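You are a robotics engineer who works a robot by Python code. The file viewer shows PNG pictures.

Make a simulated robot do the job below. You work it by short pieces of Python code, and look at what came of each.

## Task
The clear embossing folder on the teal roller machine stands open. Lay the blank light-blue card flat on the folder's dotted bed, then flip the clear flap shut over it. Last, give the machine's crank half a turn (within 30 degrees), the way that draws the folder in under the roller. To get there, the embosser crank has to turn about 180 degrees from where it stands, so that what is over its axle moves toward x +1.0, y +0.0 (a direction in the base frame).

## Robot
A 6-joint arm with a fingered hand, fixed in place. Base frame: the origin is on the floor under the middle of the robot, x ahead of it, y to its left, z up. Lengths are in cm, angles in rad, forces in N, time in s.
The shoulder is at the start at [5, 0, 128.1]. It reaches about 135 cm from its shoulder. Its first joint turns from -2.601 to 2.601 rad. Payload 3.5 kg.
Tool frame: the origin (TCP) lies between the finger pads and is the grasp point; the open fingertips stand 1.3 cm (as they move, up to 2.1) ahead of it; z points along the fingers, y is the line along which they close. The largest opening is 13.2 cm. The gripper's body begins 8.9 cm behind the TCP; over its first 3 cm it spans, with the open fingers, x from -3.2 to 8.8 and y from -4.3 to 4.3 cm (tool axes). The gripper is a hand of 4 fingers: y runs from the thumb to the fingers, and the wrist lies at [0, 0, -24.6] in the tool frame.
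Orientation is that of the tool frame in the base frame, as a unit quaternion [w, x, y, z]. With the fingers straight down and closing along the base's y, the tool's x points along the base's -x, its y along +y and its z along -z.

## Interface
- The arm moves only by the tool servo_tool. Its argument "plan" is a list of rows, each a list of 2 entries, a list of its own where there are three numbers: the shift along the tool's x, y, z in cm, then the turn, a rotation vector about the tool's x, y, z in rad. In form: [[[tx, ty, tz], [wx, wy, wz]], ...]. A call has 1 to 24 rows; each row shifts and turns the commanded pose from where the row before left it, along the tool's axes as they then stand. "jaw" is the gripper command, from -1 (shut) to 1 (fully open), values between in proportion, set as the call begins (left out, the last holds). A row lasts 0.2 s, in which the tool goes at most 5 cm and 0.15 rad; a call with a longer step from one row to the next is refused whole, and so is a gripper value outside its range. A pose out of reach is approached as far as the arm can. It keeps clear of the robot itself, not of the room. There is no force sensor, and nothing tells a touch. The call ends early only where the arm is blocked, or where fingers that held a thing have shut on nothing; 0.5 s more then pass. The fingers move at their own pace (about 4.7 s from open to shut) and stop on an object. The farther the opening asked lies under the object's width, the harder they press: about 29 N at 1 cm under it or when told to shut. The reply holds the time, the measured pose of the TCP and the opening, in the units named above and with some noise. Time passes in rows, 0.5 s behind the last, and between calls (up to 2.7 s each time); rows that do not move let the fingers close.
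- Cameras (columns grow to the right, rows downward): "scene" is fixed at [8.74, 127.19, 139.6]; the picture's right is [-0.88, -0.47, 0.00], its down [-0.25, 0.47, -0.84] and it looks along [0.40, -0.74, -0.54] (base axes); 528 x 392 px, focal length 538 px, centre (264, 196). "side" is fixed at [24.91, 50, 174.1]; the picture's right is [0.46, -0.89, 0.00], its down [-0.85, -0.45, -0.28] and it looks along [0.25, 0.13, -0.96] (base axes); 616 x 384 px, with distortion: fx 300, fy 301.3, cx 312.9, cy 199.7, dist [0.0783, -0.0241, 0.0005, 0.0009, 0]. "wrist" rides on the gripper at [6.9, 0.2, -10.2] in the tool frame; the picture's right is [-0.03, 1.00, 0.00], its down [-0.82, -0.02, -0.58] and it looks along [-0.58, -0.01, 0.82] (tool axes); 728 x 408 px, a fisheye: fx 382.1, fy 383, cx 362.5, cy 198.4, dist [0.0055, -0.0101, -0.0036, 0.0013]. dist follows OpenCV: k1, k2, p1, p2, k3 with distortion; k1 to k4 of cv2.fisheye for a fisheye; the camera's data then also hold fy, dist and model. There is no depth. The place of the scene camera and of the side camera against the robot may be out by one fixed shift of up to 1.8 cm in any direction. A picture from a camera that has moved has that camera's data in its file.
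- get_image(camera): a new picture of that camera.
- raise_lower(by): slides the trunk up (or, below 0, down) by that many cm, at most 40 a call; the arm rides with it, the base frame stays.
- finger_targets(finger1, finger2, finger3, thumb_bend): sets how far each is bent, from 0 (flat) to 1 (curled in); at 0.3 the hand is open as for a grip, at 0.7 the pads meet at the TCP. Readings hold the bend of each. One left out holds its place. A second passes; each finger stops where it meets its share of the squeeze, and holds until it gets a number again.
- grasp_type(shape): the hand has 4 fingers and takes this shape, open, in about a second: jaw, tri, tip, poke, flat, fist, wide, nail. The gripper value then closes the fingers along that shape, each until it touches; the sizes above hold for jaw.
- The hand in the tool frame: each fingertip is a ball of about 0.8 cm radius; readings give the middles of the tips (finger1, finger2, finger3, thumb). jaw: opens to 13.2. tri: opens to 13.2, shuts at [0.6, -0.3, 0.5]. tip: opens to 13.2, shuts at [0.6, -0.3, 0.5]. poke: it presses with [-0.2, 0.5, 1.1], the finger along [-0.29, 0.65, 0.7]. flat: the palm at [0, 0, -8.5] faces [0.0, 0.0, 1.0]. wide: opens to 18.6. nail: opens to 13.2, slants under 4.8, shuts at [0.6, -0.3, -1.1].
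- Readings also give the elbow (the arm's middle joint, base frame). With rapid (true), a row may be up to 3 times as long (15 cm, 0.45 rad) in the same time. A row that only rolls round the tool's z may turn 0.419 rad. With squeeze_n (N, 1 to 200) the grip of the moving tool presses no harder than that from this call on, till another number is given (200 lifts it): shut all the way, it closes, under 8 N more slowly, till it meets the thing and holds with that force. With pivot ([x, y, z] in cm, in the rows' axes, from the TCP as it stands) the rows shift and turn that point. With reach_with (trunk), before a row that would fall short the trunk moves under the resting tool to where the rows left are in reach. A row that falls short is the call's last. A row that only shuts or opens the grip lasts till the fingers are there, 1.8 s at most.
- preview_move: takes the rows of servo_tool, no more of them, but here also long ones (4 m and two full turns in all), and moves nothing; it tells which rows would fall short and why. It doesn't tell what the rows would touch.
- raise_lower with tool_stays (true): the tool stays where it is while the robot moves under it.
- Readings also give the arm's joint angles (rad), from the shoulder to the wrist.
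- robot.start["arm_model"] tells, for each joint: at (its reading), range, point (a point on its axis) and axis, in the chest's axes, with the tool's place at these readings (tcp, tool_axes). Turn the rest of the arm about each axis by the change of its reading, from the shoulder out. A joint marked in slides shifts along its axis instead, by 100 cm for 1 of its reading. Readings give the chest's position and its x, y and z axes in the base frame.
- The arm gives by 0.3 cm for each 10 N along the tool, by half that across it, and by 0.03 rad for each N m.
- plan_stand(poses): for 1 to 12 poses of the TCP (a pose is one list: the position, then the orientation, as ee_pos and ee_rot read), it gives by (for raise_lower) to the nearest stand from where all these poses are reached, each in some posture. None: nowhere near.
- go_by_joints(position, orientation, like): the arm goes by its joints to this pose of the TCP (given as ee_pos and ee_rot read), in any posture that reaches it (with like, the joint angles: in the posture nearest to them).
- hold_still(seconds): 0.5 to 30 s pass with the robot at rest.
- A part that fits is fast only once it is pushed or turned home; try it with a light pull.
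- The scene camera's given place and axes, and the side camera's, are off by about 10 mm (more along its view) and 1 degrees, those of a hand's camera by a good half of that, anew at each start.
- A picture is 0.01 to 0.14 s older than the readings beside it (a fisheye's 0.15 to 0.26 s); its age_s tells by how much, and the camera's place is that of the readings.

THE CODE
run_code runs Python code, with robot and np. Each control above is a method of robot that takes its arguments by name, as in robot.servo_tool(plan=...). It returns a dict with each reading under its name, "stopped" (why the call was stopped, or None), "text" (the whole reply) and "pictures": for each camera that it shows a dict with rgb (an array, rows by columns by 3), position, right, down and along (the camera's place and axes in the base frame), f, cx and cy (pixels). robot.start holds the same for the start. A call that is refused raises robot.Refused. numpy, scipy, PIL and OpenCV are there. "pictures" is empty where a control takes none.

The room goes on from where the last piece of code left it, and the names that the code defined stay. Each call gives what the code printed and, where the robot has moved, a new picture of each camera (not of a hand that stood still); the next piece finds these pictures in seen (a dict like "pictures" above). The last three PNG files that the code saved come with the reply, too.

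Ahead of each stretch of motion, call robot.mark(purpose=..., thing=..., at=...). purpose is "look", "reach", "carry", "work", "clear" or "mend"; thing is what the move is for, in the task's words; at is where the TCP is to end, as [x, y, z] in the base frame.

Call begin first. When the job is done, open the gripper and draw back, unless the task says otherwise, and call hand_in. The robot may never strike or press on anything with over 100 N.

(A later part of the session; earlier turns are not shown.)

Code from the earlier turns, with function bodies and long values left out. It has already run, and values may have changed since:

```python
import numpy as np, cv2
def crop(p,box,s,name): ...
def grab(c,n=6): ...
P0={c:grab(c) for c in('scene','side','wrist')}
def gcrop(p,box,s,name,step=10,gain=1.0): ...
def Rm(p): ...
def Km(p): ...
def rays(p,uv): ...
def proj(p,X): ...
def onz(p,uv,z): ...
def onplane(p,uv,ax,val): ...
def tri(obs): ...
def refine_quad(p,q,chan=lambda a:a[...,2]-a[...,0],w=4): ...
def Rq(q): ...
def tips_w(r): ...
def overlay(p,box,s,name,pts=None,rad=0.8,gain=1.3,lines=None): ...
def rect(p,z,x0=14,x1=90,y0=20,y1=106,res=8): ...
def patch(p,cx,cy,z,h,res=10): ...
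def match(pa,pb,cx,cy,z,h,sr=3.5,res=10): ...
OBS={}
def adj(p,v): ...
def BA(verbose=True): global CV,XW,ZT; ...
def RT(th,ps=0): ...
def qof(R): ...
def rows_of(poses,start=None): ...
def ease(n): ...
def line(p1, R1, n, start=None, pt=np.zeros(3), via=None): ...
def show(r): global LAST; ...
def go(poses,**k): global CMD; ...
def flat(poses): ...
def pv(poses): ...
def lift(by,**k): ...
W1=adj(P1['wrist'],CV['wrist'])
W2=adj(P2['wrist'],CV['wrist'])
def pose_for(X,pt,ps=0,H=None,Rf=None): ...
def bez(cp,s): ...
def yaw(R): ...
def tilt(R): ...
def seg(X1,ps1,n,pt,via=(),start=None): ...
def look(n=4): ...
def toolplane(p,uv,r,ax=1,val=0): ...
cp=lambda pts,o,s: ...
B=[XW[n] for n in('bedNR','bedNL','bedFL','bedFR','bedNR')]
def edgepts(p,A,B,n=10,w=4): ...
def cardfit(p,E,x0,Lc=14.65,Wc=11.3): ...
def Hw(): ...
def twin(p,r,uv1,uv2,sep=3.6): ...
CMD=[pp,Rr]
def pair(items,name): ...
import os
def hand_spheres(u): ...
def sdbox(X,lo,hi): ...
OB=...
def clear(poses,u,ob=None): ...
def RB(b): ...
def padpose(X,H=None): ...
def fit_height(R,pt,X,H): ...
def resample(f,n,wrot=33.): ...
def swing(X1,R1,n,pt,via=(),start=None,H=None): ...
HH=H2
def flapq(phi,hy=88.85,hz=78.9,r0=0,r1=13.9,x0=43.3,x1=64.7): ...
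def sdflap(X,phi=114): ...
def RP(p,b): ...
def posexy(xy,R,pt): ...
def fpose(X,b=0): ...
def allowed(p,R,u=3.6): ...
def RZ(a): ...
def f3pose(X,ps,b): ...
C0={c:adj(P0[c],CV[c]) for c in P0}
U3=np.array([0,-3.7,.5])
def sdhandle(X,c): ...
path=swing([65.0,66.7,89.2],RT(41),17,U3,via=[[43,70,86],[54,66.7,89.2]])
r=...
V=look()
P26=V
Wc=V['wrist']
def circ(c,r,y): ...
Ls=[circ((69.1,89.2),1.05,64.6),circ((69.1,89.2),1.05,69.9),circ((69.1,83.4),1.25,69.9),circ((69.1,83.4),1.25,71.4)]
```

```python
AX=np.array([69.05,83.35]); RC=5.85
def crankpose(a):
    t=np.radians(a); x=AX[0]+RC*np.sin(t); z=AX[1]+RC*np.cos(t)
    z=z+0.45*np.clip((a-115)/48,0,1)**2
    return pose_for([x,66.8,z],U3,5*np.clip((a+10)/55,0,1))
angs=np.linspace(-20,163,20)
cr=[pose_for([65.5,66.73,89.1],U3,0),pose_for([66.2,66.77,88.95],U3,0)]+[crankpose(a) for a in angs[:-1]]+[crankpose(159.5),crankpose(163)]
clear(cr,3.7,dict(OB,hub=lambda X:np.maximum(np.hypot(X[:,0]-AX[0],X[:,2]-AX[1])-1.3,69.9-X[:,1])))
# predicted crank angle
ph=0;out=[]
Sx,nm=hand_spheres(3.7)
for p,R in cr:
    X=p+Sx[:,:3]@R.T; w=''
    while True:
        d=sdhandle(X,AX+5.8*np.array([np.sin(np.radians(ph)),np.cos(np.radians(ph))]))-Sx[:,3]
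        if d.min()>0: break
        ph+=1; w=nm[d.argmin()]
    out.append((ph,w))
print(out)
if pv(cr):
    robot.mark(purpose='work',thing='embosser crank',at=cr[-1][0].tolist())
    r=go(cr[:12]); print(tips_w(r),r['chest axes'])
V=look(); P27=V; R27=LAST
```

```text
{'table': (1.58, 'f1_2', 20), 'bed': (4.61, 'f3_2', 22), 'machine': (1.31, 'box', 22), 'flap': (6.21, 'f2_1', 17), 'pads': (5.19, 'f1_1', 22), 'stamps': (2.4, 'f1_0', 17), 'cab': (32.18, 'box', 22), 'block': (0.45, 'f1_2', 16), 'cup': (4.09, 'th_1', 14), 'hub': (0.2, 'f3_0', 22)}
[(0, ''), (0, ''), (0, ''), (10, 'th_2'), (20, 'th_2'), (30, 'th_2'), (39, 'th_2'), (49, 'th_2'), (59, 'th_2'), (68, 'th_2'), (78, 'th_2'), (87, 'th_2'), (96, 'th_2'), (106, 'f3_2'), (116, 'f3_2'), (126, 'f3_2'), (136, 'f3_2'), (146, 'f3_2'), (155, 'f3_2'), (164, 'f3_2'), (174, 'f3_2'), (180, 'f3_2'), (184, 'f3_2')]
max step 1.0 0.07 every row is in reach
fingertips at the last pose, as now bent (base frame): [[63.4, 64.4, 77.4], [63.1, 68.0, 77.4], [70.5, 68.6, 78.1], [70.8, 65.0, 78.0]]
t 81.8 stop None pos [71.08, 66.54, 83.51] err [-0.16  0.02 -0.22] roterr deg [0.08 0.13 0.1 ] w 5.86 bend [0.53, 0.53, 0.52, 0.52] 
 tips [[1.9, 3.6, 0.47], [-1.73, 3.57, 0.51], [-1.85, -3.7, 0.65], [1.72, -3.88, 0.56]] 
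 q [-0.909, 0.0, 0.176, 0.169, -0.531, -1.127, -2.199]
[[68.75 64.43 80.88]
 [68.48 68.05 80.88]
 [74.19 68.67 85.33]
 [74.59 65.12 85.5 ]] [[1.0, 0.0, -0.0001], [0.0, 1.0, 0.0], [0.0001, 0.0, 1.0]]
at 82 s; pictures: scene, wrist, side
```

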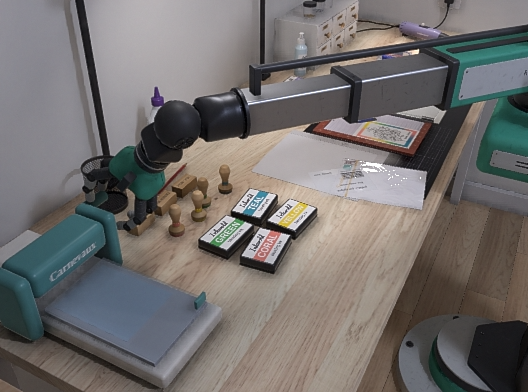

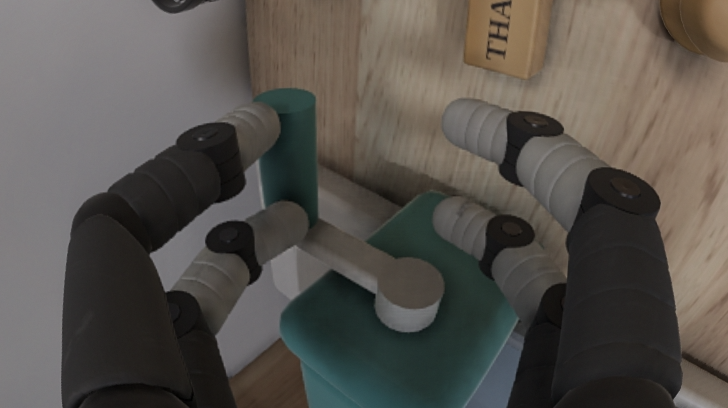

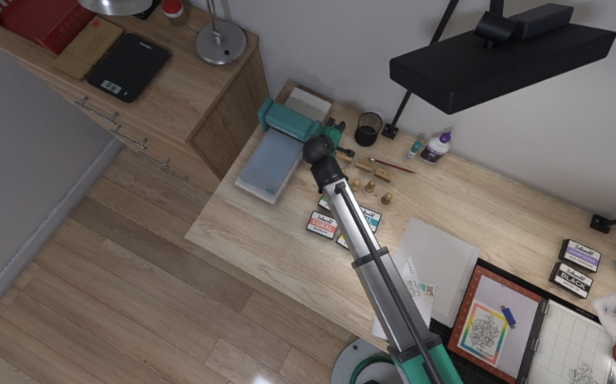

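```python
Wc=adj(seen['wrist'],CV['wrist'])
h=onplane(Wc,[285,101],1,64.7)[0]; a=onplane(Wc,[410.5,284],1,69.95)[0]; print(h,a,np.degrees(np.arctan2(h[0]-a[0],h[2]-a[2])),np.hypot(h[0]-a[0],h[2]-a[2]))
print(tri([(Wc,(410.5,284)),(P26['wrist'],(322.3,160.8))]))
print('block corner',tri([(Wc,(528,79)),(P26['wrist'],(408,26))]))
V2=look()
pair([(P27['wrist'],(150,40,600,350),2,1.4),(V2['wrist'],(150,40,600,350),2,1.4)],'a.png'); os.remove('t.png')
overlay(V2['scene'],(0,120,240,392),5,'b.png',gain=1.4,lines=[B])
```

```text
[74.67 64.7  83.58] [68.86 69.95 83.39] 88.18114512882653 5.807757781174154
(array([68.82, 69.81, 83.48]), [array([ 0.4, -0.4]), array([-0.3,  0.3])])
block corner (array([68.19, 63.46, 77.72]), [array([-0.1,  0.3]), array([ 0.1, -0.2])])
at 82 s; pictures: a.png, b.png
```

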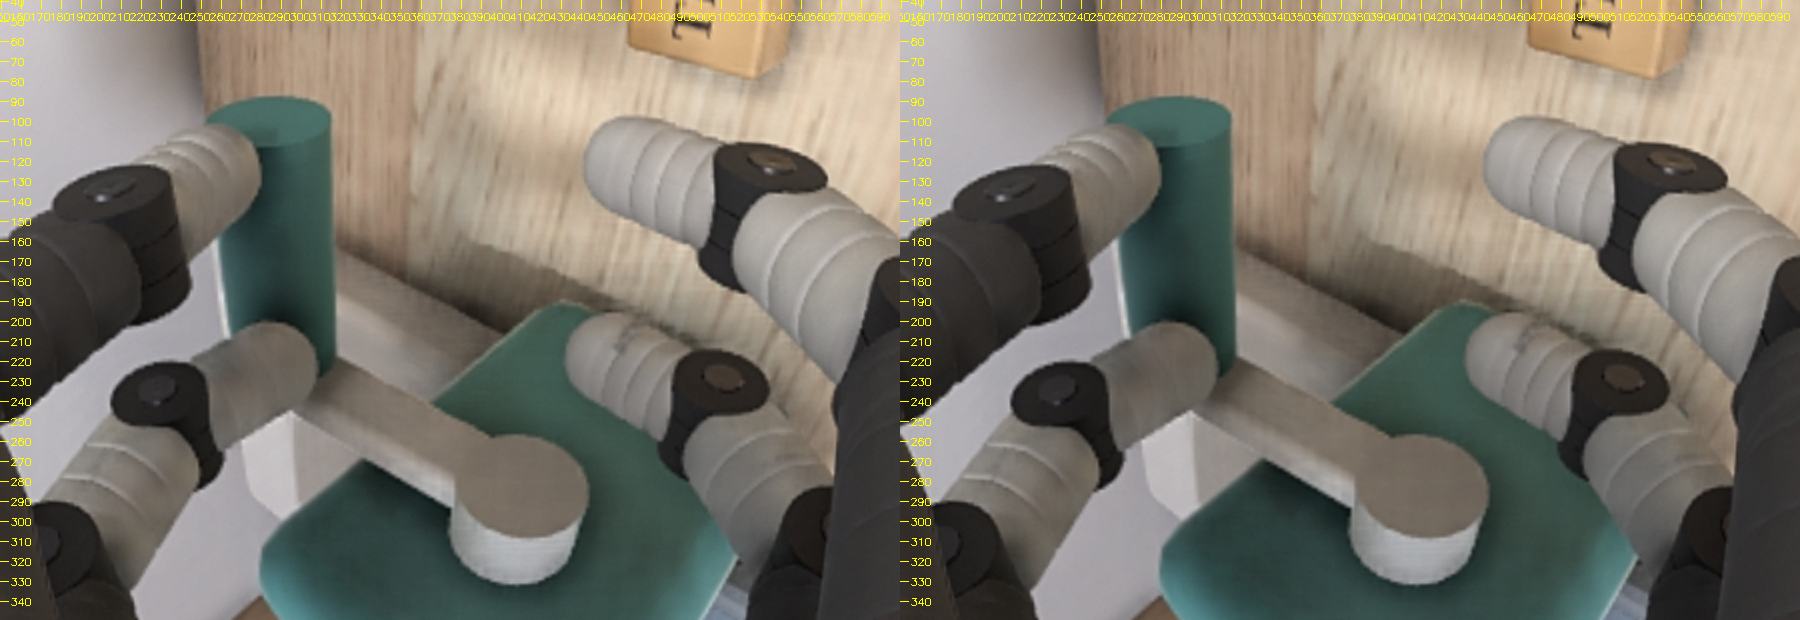

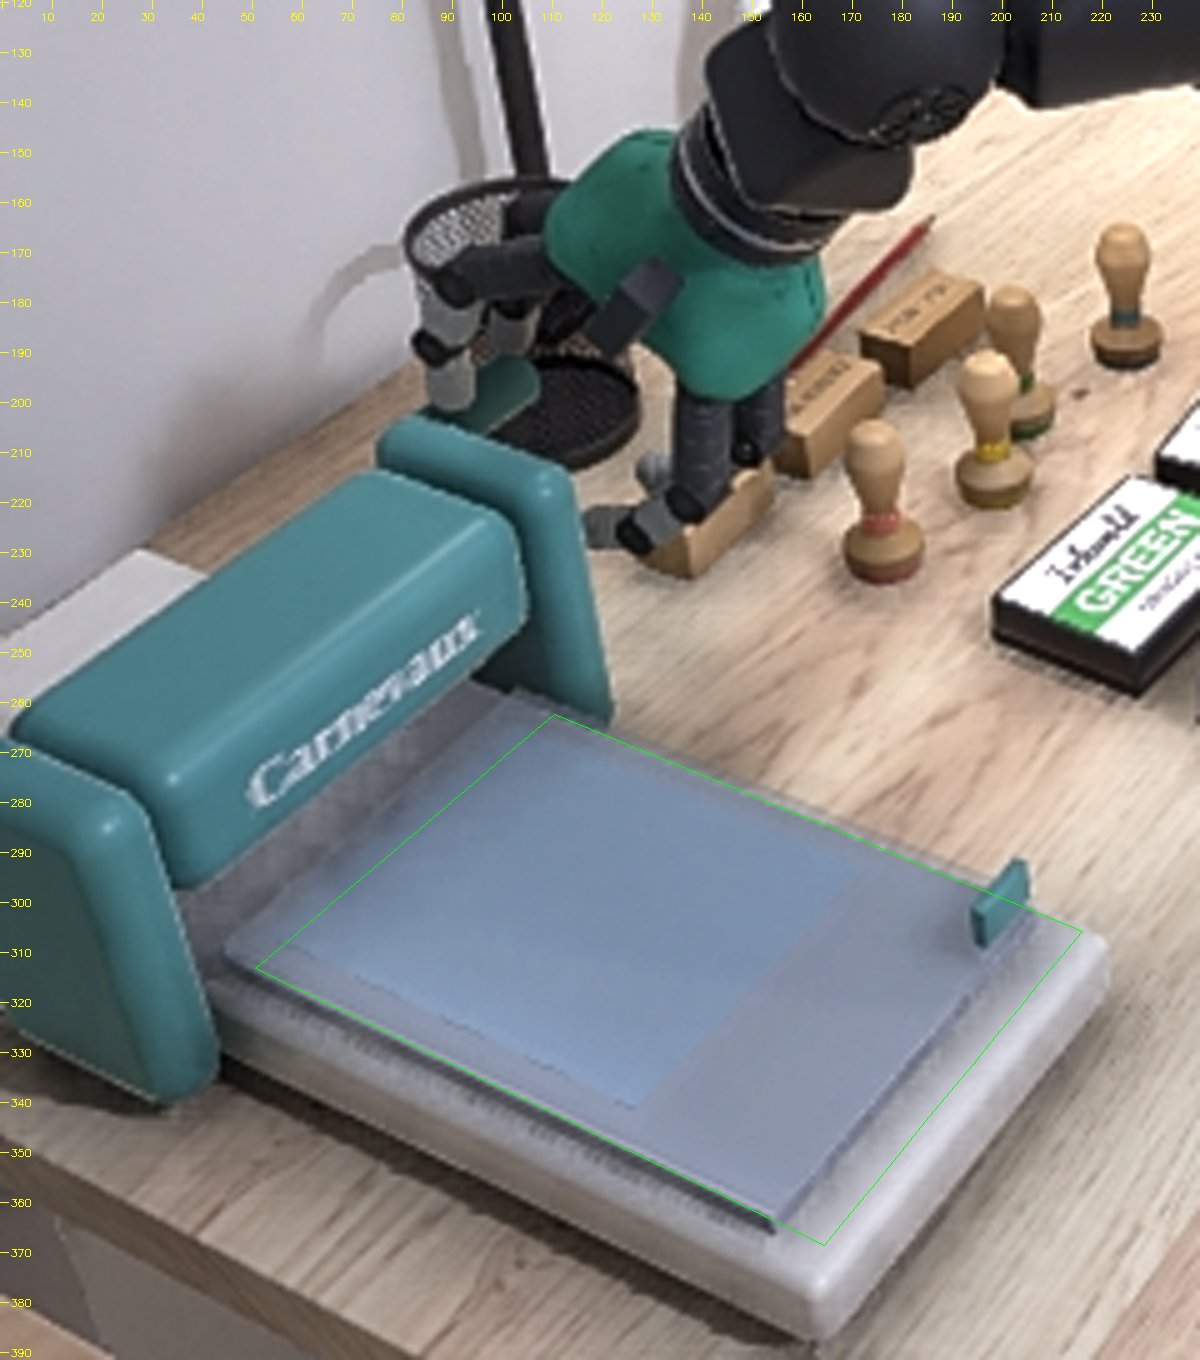

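```python
OB['block']=lambda X:sdbox(X,[68.2,57,75],[71.8,63.55,77.6])
def crankpose2(a):
    t=np.radians(a); x=AX[0]+RC*np.sin(t); z=AX[1]+RC*np.cos(t)+0.6*np.clip((a-110)/50,0,1)**2
    return pose_for([x,66.8,z],U3,np.interp(a,[67,100],[5,1]))
cr2=[crankpose2(a) for a in(72,80,89,99,109,119,129,138,146,153,158,160.5)]
for u in(3.0,3.7): clear(cr2,u,dict(OB,hub=lambda X:np.maximum(np.hypot(X[:,0]-68.9,X[:,2]-AX[1])-1.3,69.85-X[:,1])))
if pv(cr2):
    r=go(cr2); print(tips_w(r),r['chest axes'])
V=look(); P28=V; R28=LAST
```

```text
{'table': (1.67, 'f1_2', 11), 'bed': (4.65, 'f3_2', 11), 'machine': (1.29, 'body', 6), 'flap': (5.57, 'f2_1', 8), 'pads': (6.03, 'f1_1', 11), 'stamps': (2.87, 'f1_1', 0), 'cab': (31.84, 'box', 11), 'block': (0.64, 'f1_2', 5), 'cup': (4.48, 'th_1', 2), 'hub': (0.2, 'f3_0', 11)}
{'table': (1.58, 'f1_2', 9), 'bed': (4.64, 'f3_2', 11), 'machine': (1.29, 'body', 6), 'flap': (5.59, 'f2_1', 11), 'pads': (5.5, 'f1_1', 11), 'stamps': (2.74, 'f1_1', 0), 'cab': (31.84, 'box', 11), 'block': (0.72, 'f1_2', 4), 'cup': (4.14, 'th_1', 3), 'hub': (0.48, 'f3_0', 11)}
max step 0.81 0.071 every row is in reach
fingertips at the last pose, as now bent (base frame): [[63.6, 64.9, 77.4], [63.6, 68.5, 77.4], [70.8, 68.6, 78.2], [71.1, 65.0, 78.2]]
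t 84.7 stop None pos [67.26, 66.78, 78.46] err [-0.01  0.05  0.01] roterr deg [-0.23  0.1   0.04] w 5.76 bend [0.52, 0.52, 0.52, 0.53] 
 tips [[1.79, 3.79, 0.56], [-1.75, 3.71, 0.55], [-1.81, -3.74, 0.56], [1.84, -3.68, 0.6]] 
 q [-0.846, 0.0, 0.208, 0.202, -0.096, -1.487, -2.307]
[[63.61 64.92 77.43]
 [63.62 68.46 77.44]
 [71.01 68.66 78.37]
 [71.02 65.01 78.34]] [[1.0, 0.0, -0.0002], [0.0, 1.0, 0.0], [0.0002, 0.0, 1.0]]
at 85 s; pictures: scene, wrist, side
```

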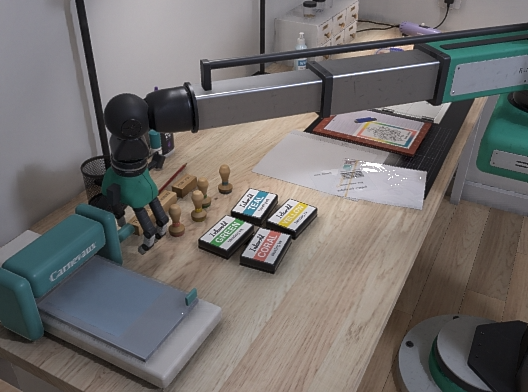

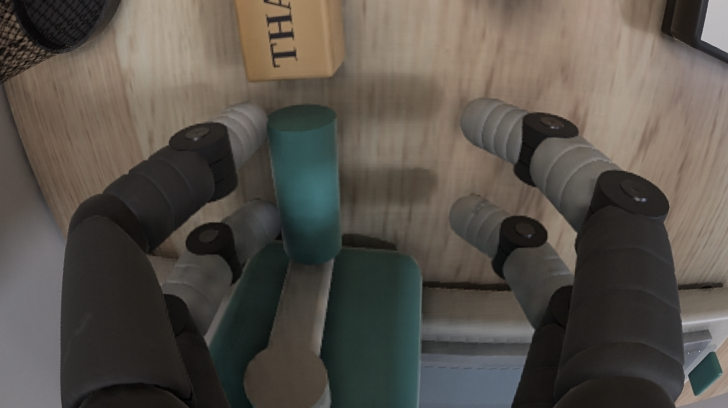

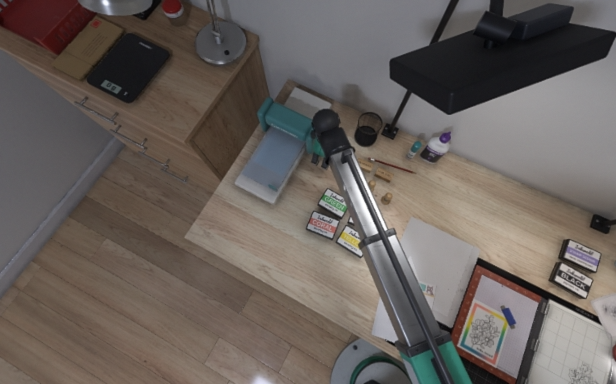

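```python
Wc=V['wrist']
h=onplane(Wc,[302,118],1,64.7)[0]; a=onplane(Wc,[286,381],1,69.9)[0]; ang=np.degrees(np.arctan2(h[0]-a[0],h[2]-a[2]))%360; print(h,a,ang)
assert abs(ang-180)<12
robot.mark(purpose='clear',thing='embosser crank',at=(CMD[0]+[-12,-4,18]).tolist())
r=lift(18); HH+=18
path=flat(line(CMD[0]+[-12,-4,0],CMD[1],10))
if pv(path): r=go(path,jaw=1)
V=look(6); P29=V
overlay(V['scene'],(0,120,330,392),5,'a.png',gain=1.3)
gcrop(V['side'],(220,80,420,270),7,'b.png',gain=1.3)
d=np.abs(V['scene']['rgb'].astype(int)-P0['scene']['rgb'].astype(int)).astype(float); gcrop(d,(0,0,528,392),2,'c.png',gain=3,step=50)
```

```text
[68.91 64.7  78.38] [68.58 69.9  83.92] 176.57118944523174
t 87.3 stop None pos [67.16, 66.75, 96.28] err [-0.11  0.02 -0.17] roterr deg [-0.15  0.18  0.05] w 5.83 bend [0.52, 0.52, 0.53, 0.52] 
 tips [[1.79, 3.79, 0.56], [-1.75, 3.71, 0.55], [-1.8, -3.62, 0.54], [1.77, -3.72, 0.45]] 
 q [-0.846, 0.0, 0.208, 0.202, -0.094, -1.487, -2.309]
 chest [-0.03, 0.01, 120.78]
max step 1.66 0.0 every row is in reach
fingertips at the last pose, as now bent (base frame): [[51.5, 60.9, 95.5], [51.5, 64.5, 95.5], [58.7, 64.6, 96.5], [58.9, 61.1, 96.5]]
t 90.3 stop None pos [55.18, 62.87, 96.27] err [-0.09  0.14 -0.18] roterr deg [-0.15  0.18  0.05] w 13.13 bend [0.3, 0.3, 0.3, 0.3] 
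 tips [[1.79, 7.4, 0.52], [-1.77, 7.38, 0.53], [-1.8, -7.42, 0.46], [1.95, -7.46, 0.49]] 
 q [-0.929, 0.0, 0.155, 0.15, -0.101, -1.496, -2.227]
at 90 s; pictures: scene, wrist, side, a.png, b.png, c.png
```

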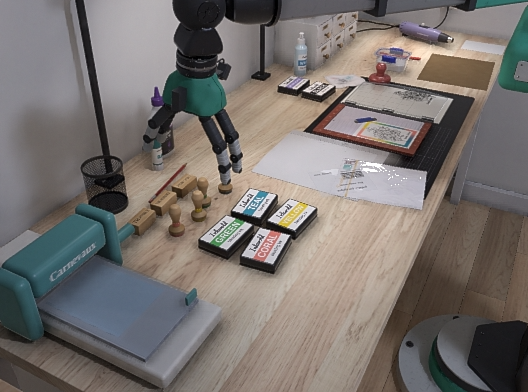

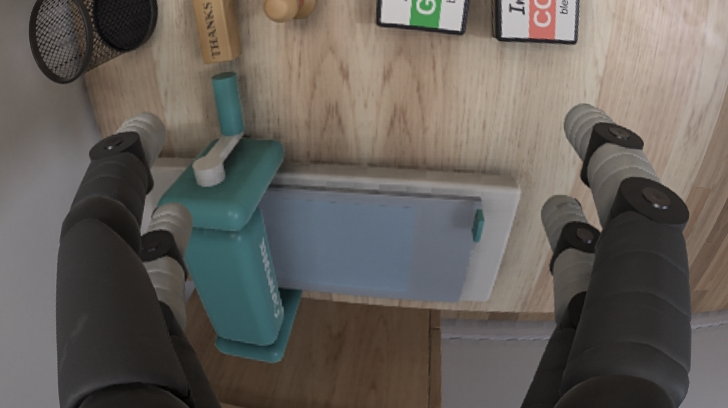

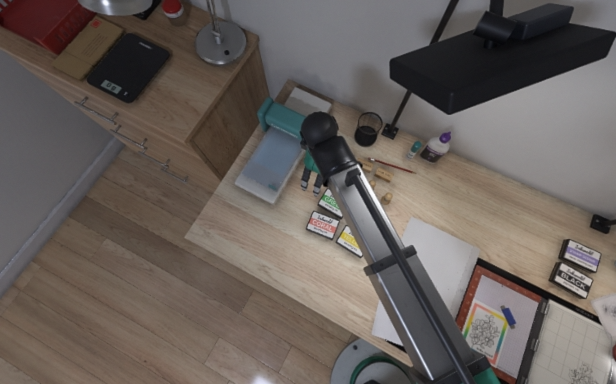

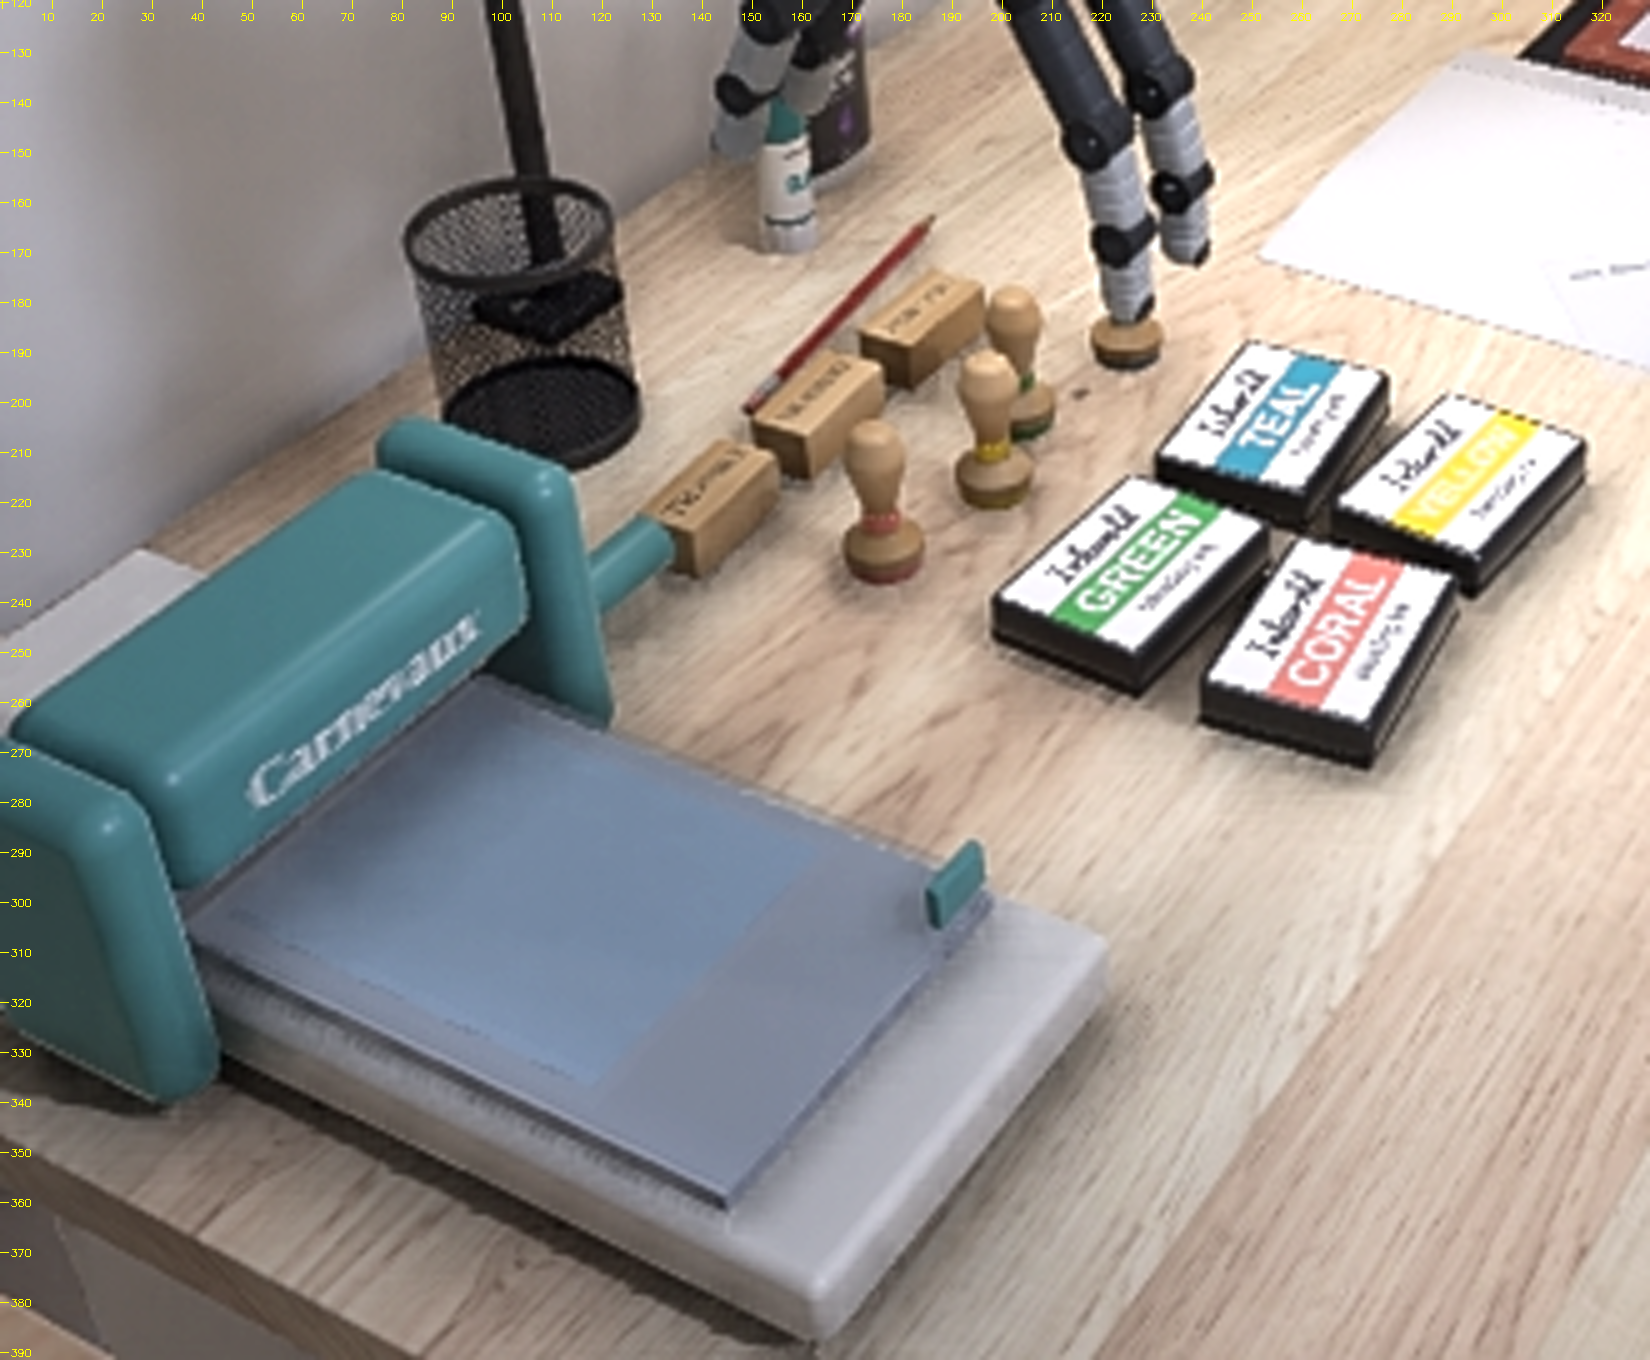

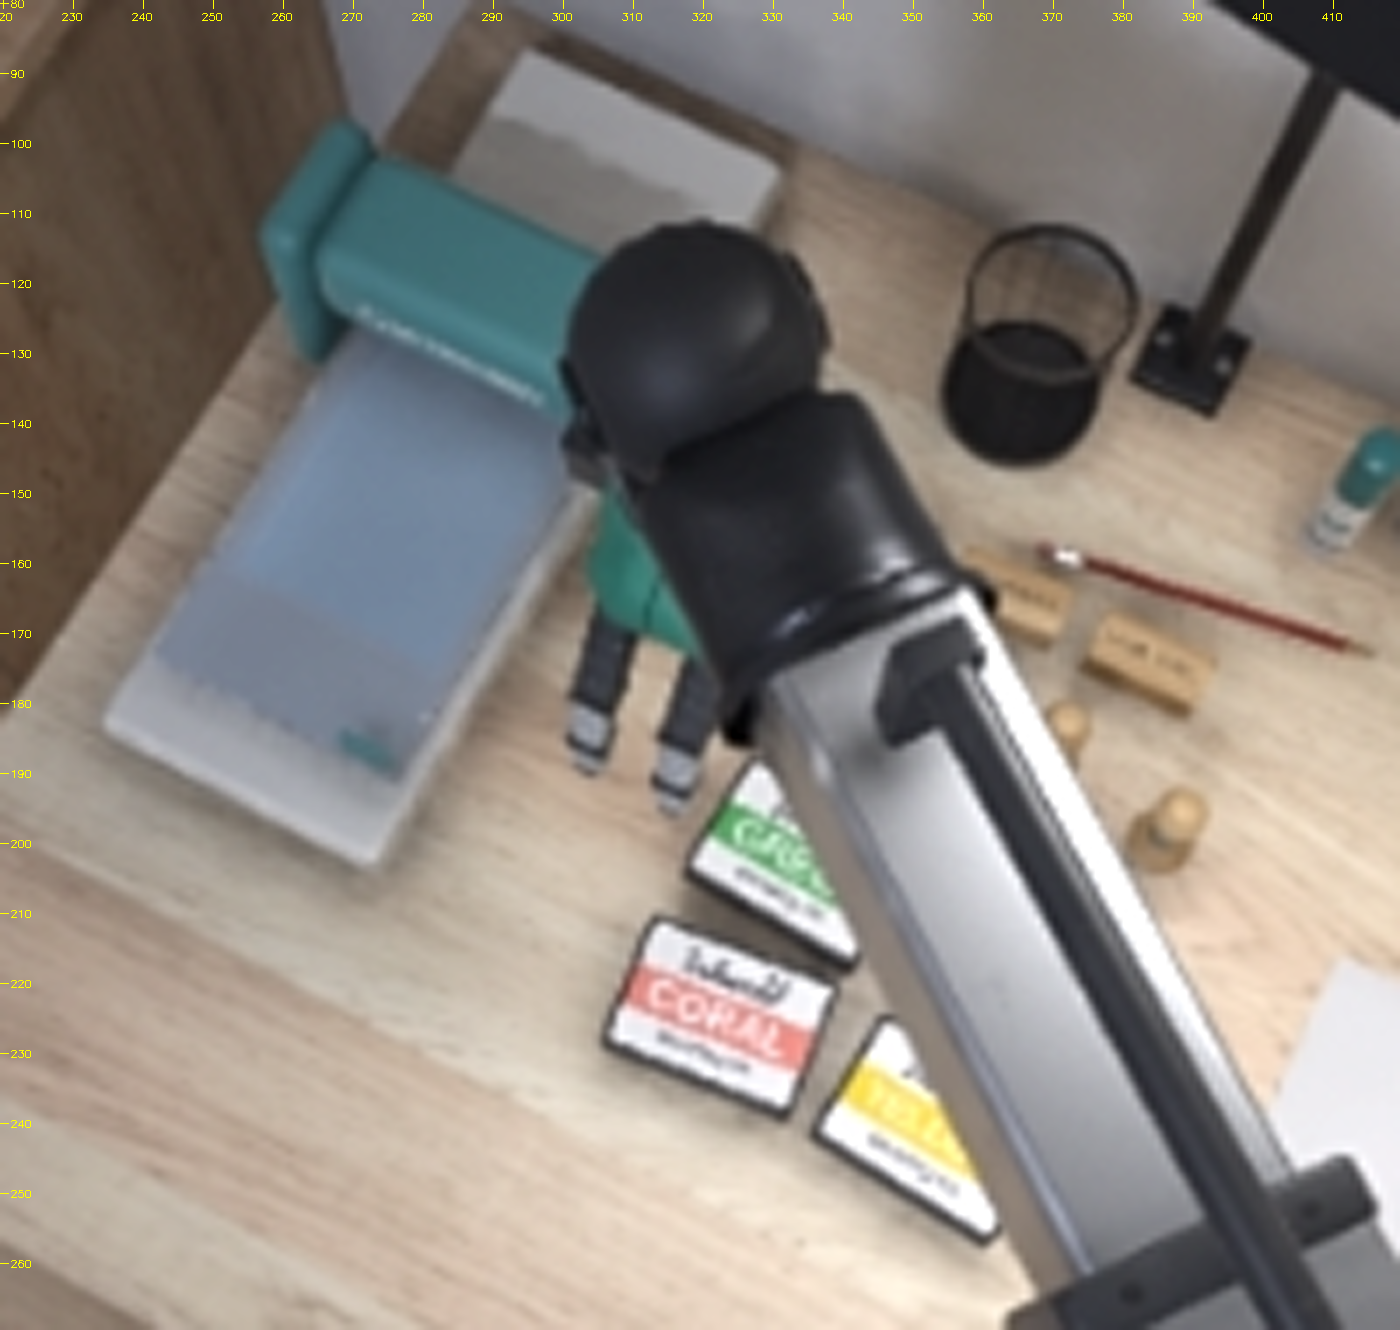

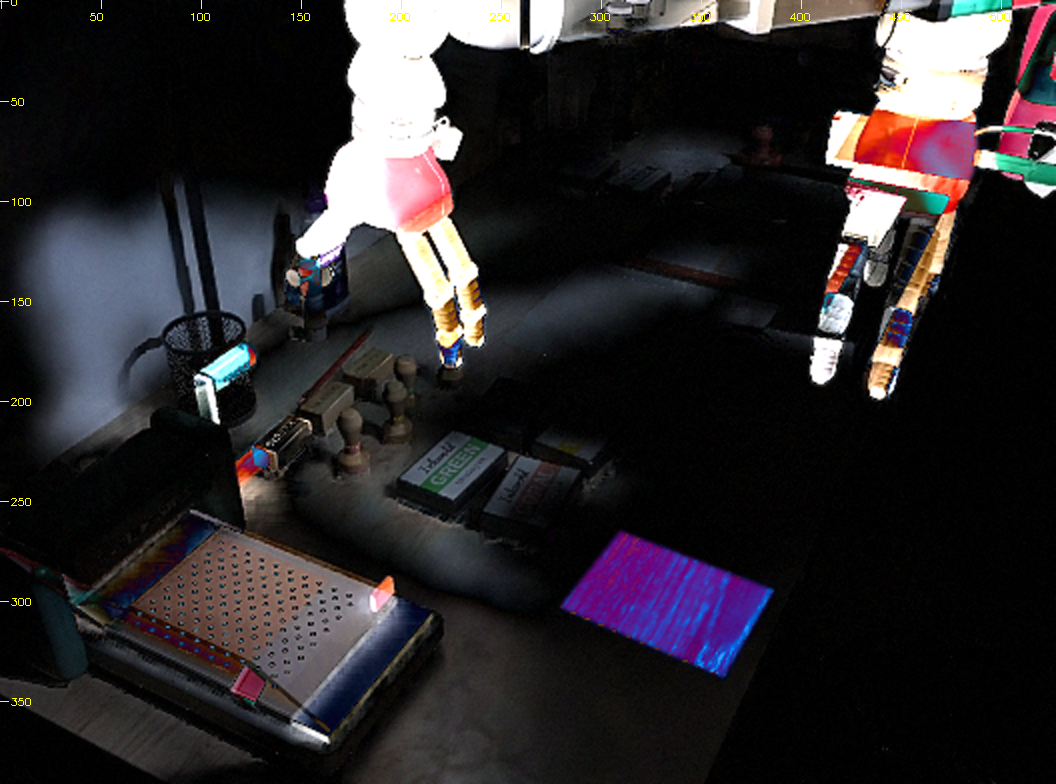

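```python
h,e=tri([(V['wrist'],(224,75.5)),(V['scene'],cp([657,537],(0,120),5))]); print(h,e,'angle',np.degrees(np.arctan2(h[0]-69.5,h[2]-83.25))%360)
c=onz(V['scene'],cp([[597,1085],[725,1195],[822,855]],(0,120),5),78.65); print('card corner, folder corner',c,'card offset',c[0,0]-c[1,0],'folder travel',c[1,0]-43.74)
print('block',onz(V['scene'],cp([[697,577],[778,487]],(0,120),5),74.76))
```

```text
[69.28 65.02 77.72] [array([-1.9,  1. ]), array([0.9, 0.5])] angle 182.23370437302216
card corner, folder corner [[52.85 87.8  78.65]
 [47.02 89.22 78.65]
 [52.87 76.81 78.65]] card offset 5.83510278111023 folder travel 3.275379152476006
block [[69.33 63.36 74.76]
 [70.25 56.99 74.76]]
at 90 s; pictures: none, as the robot has not moved
```

Request:
hand_in()

```text
Handed in.
```

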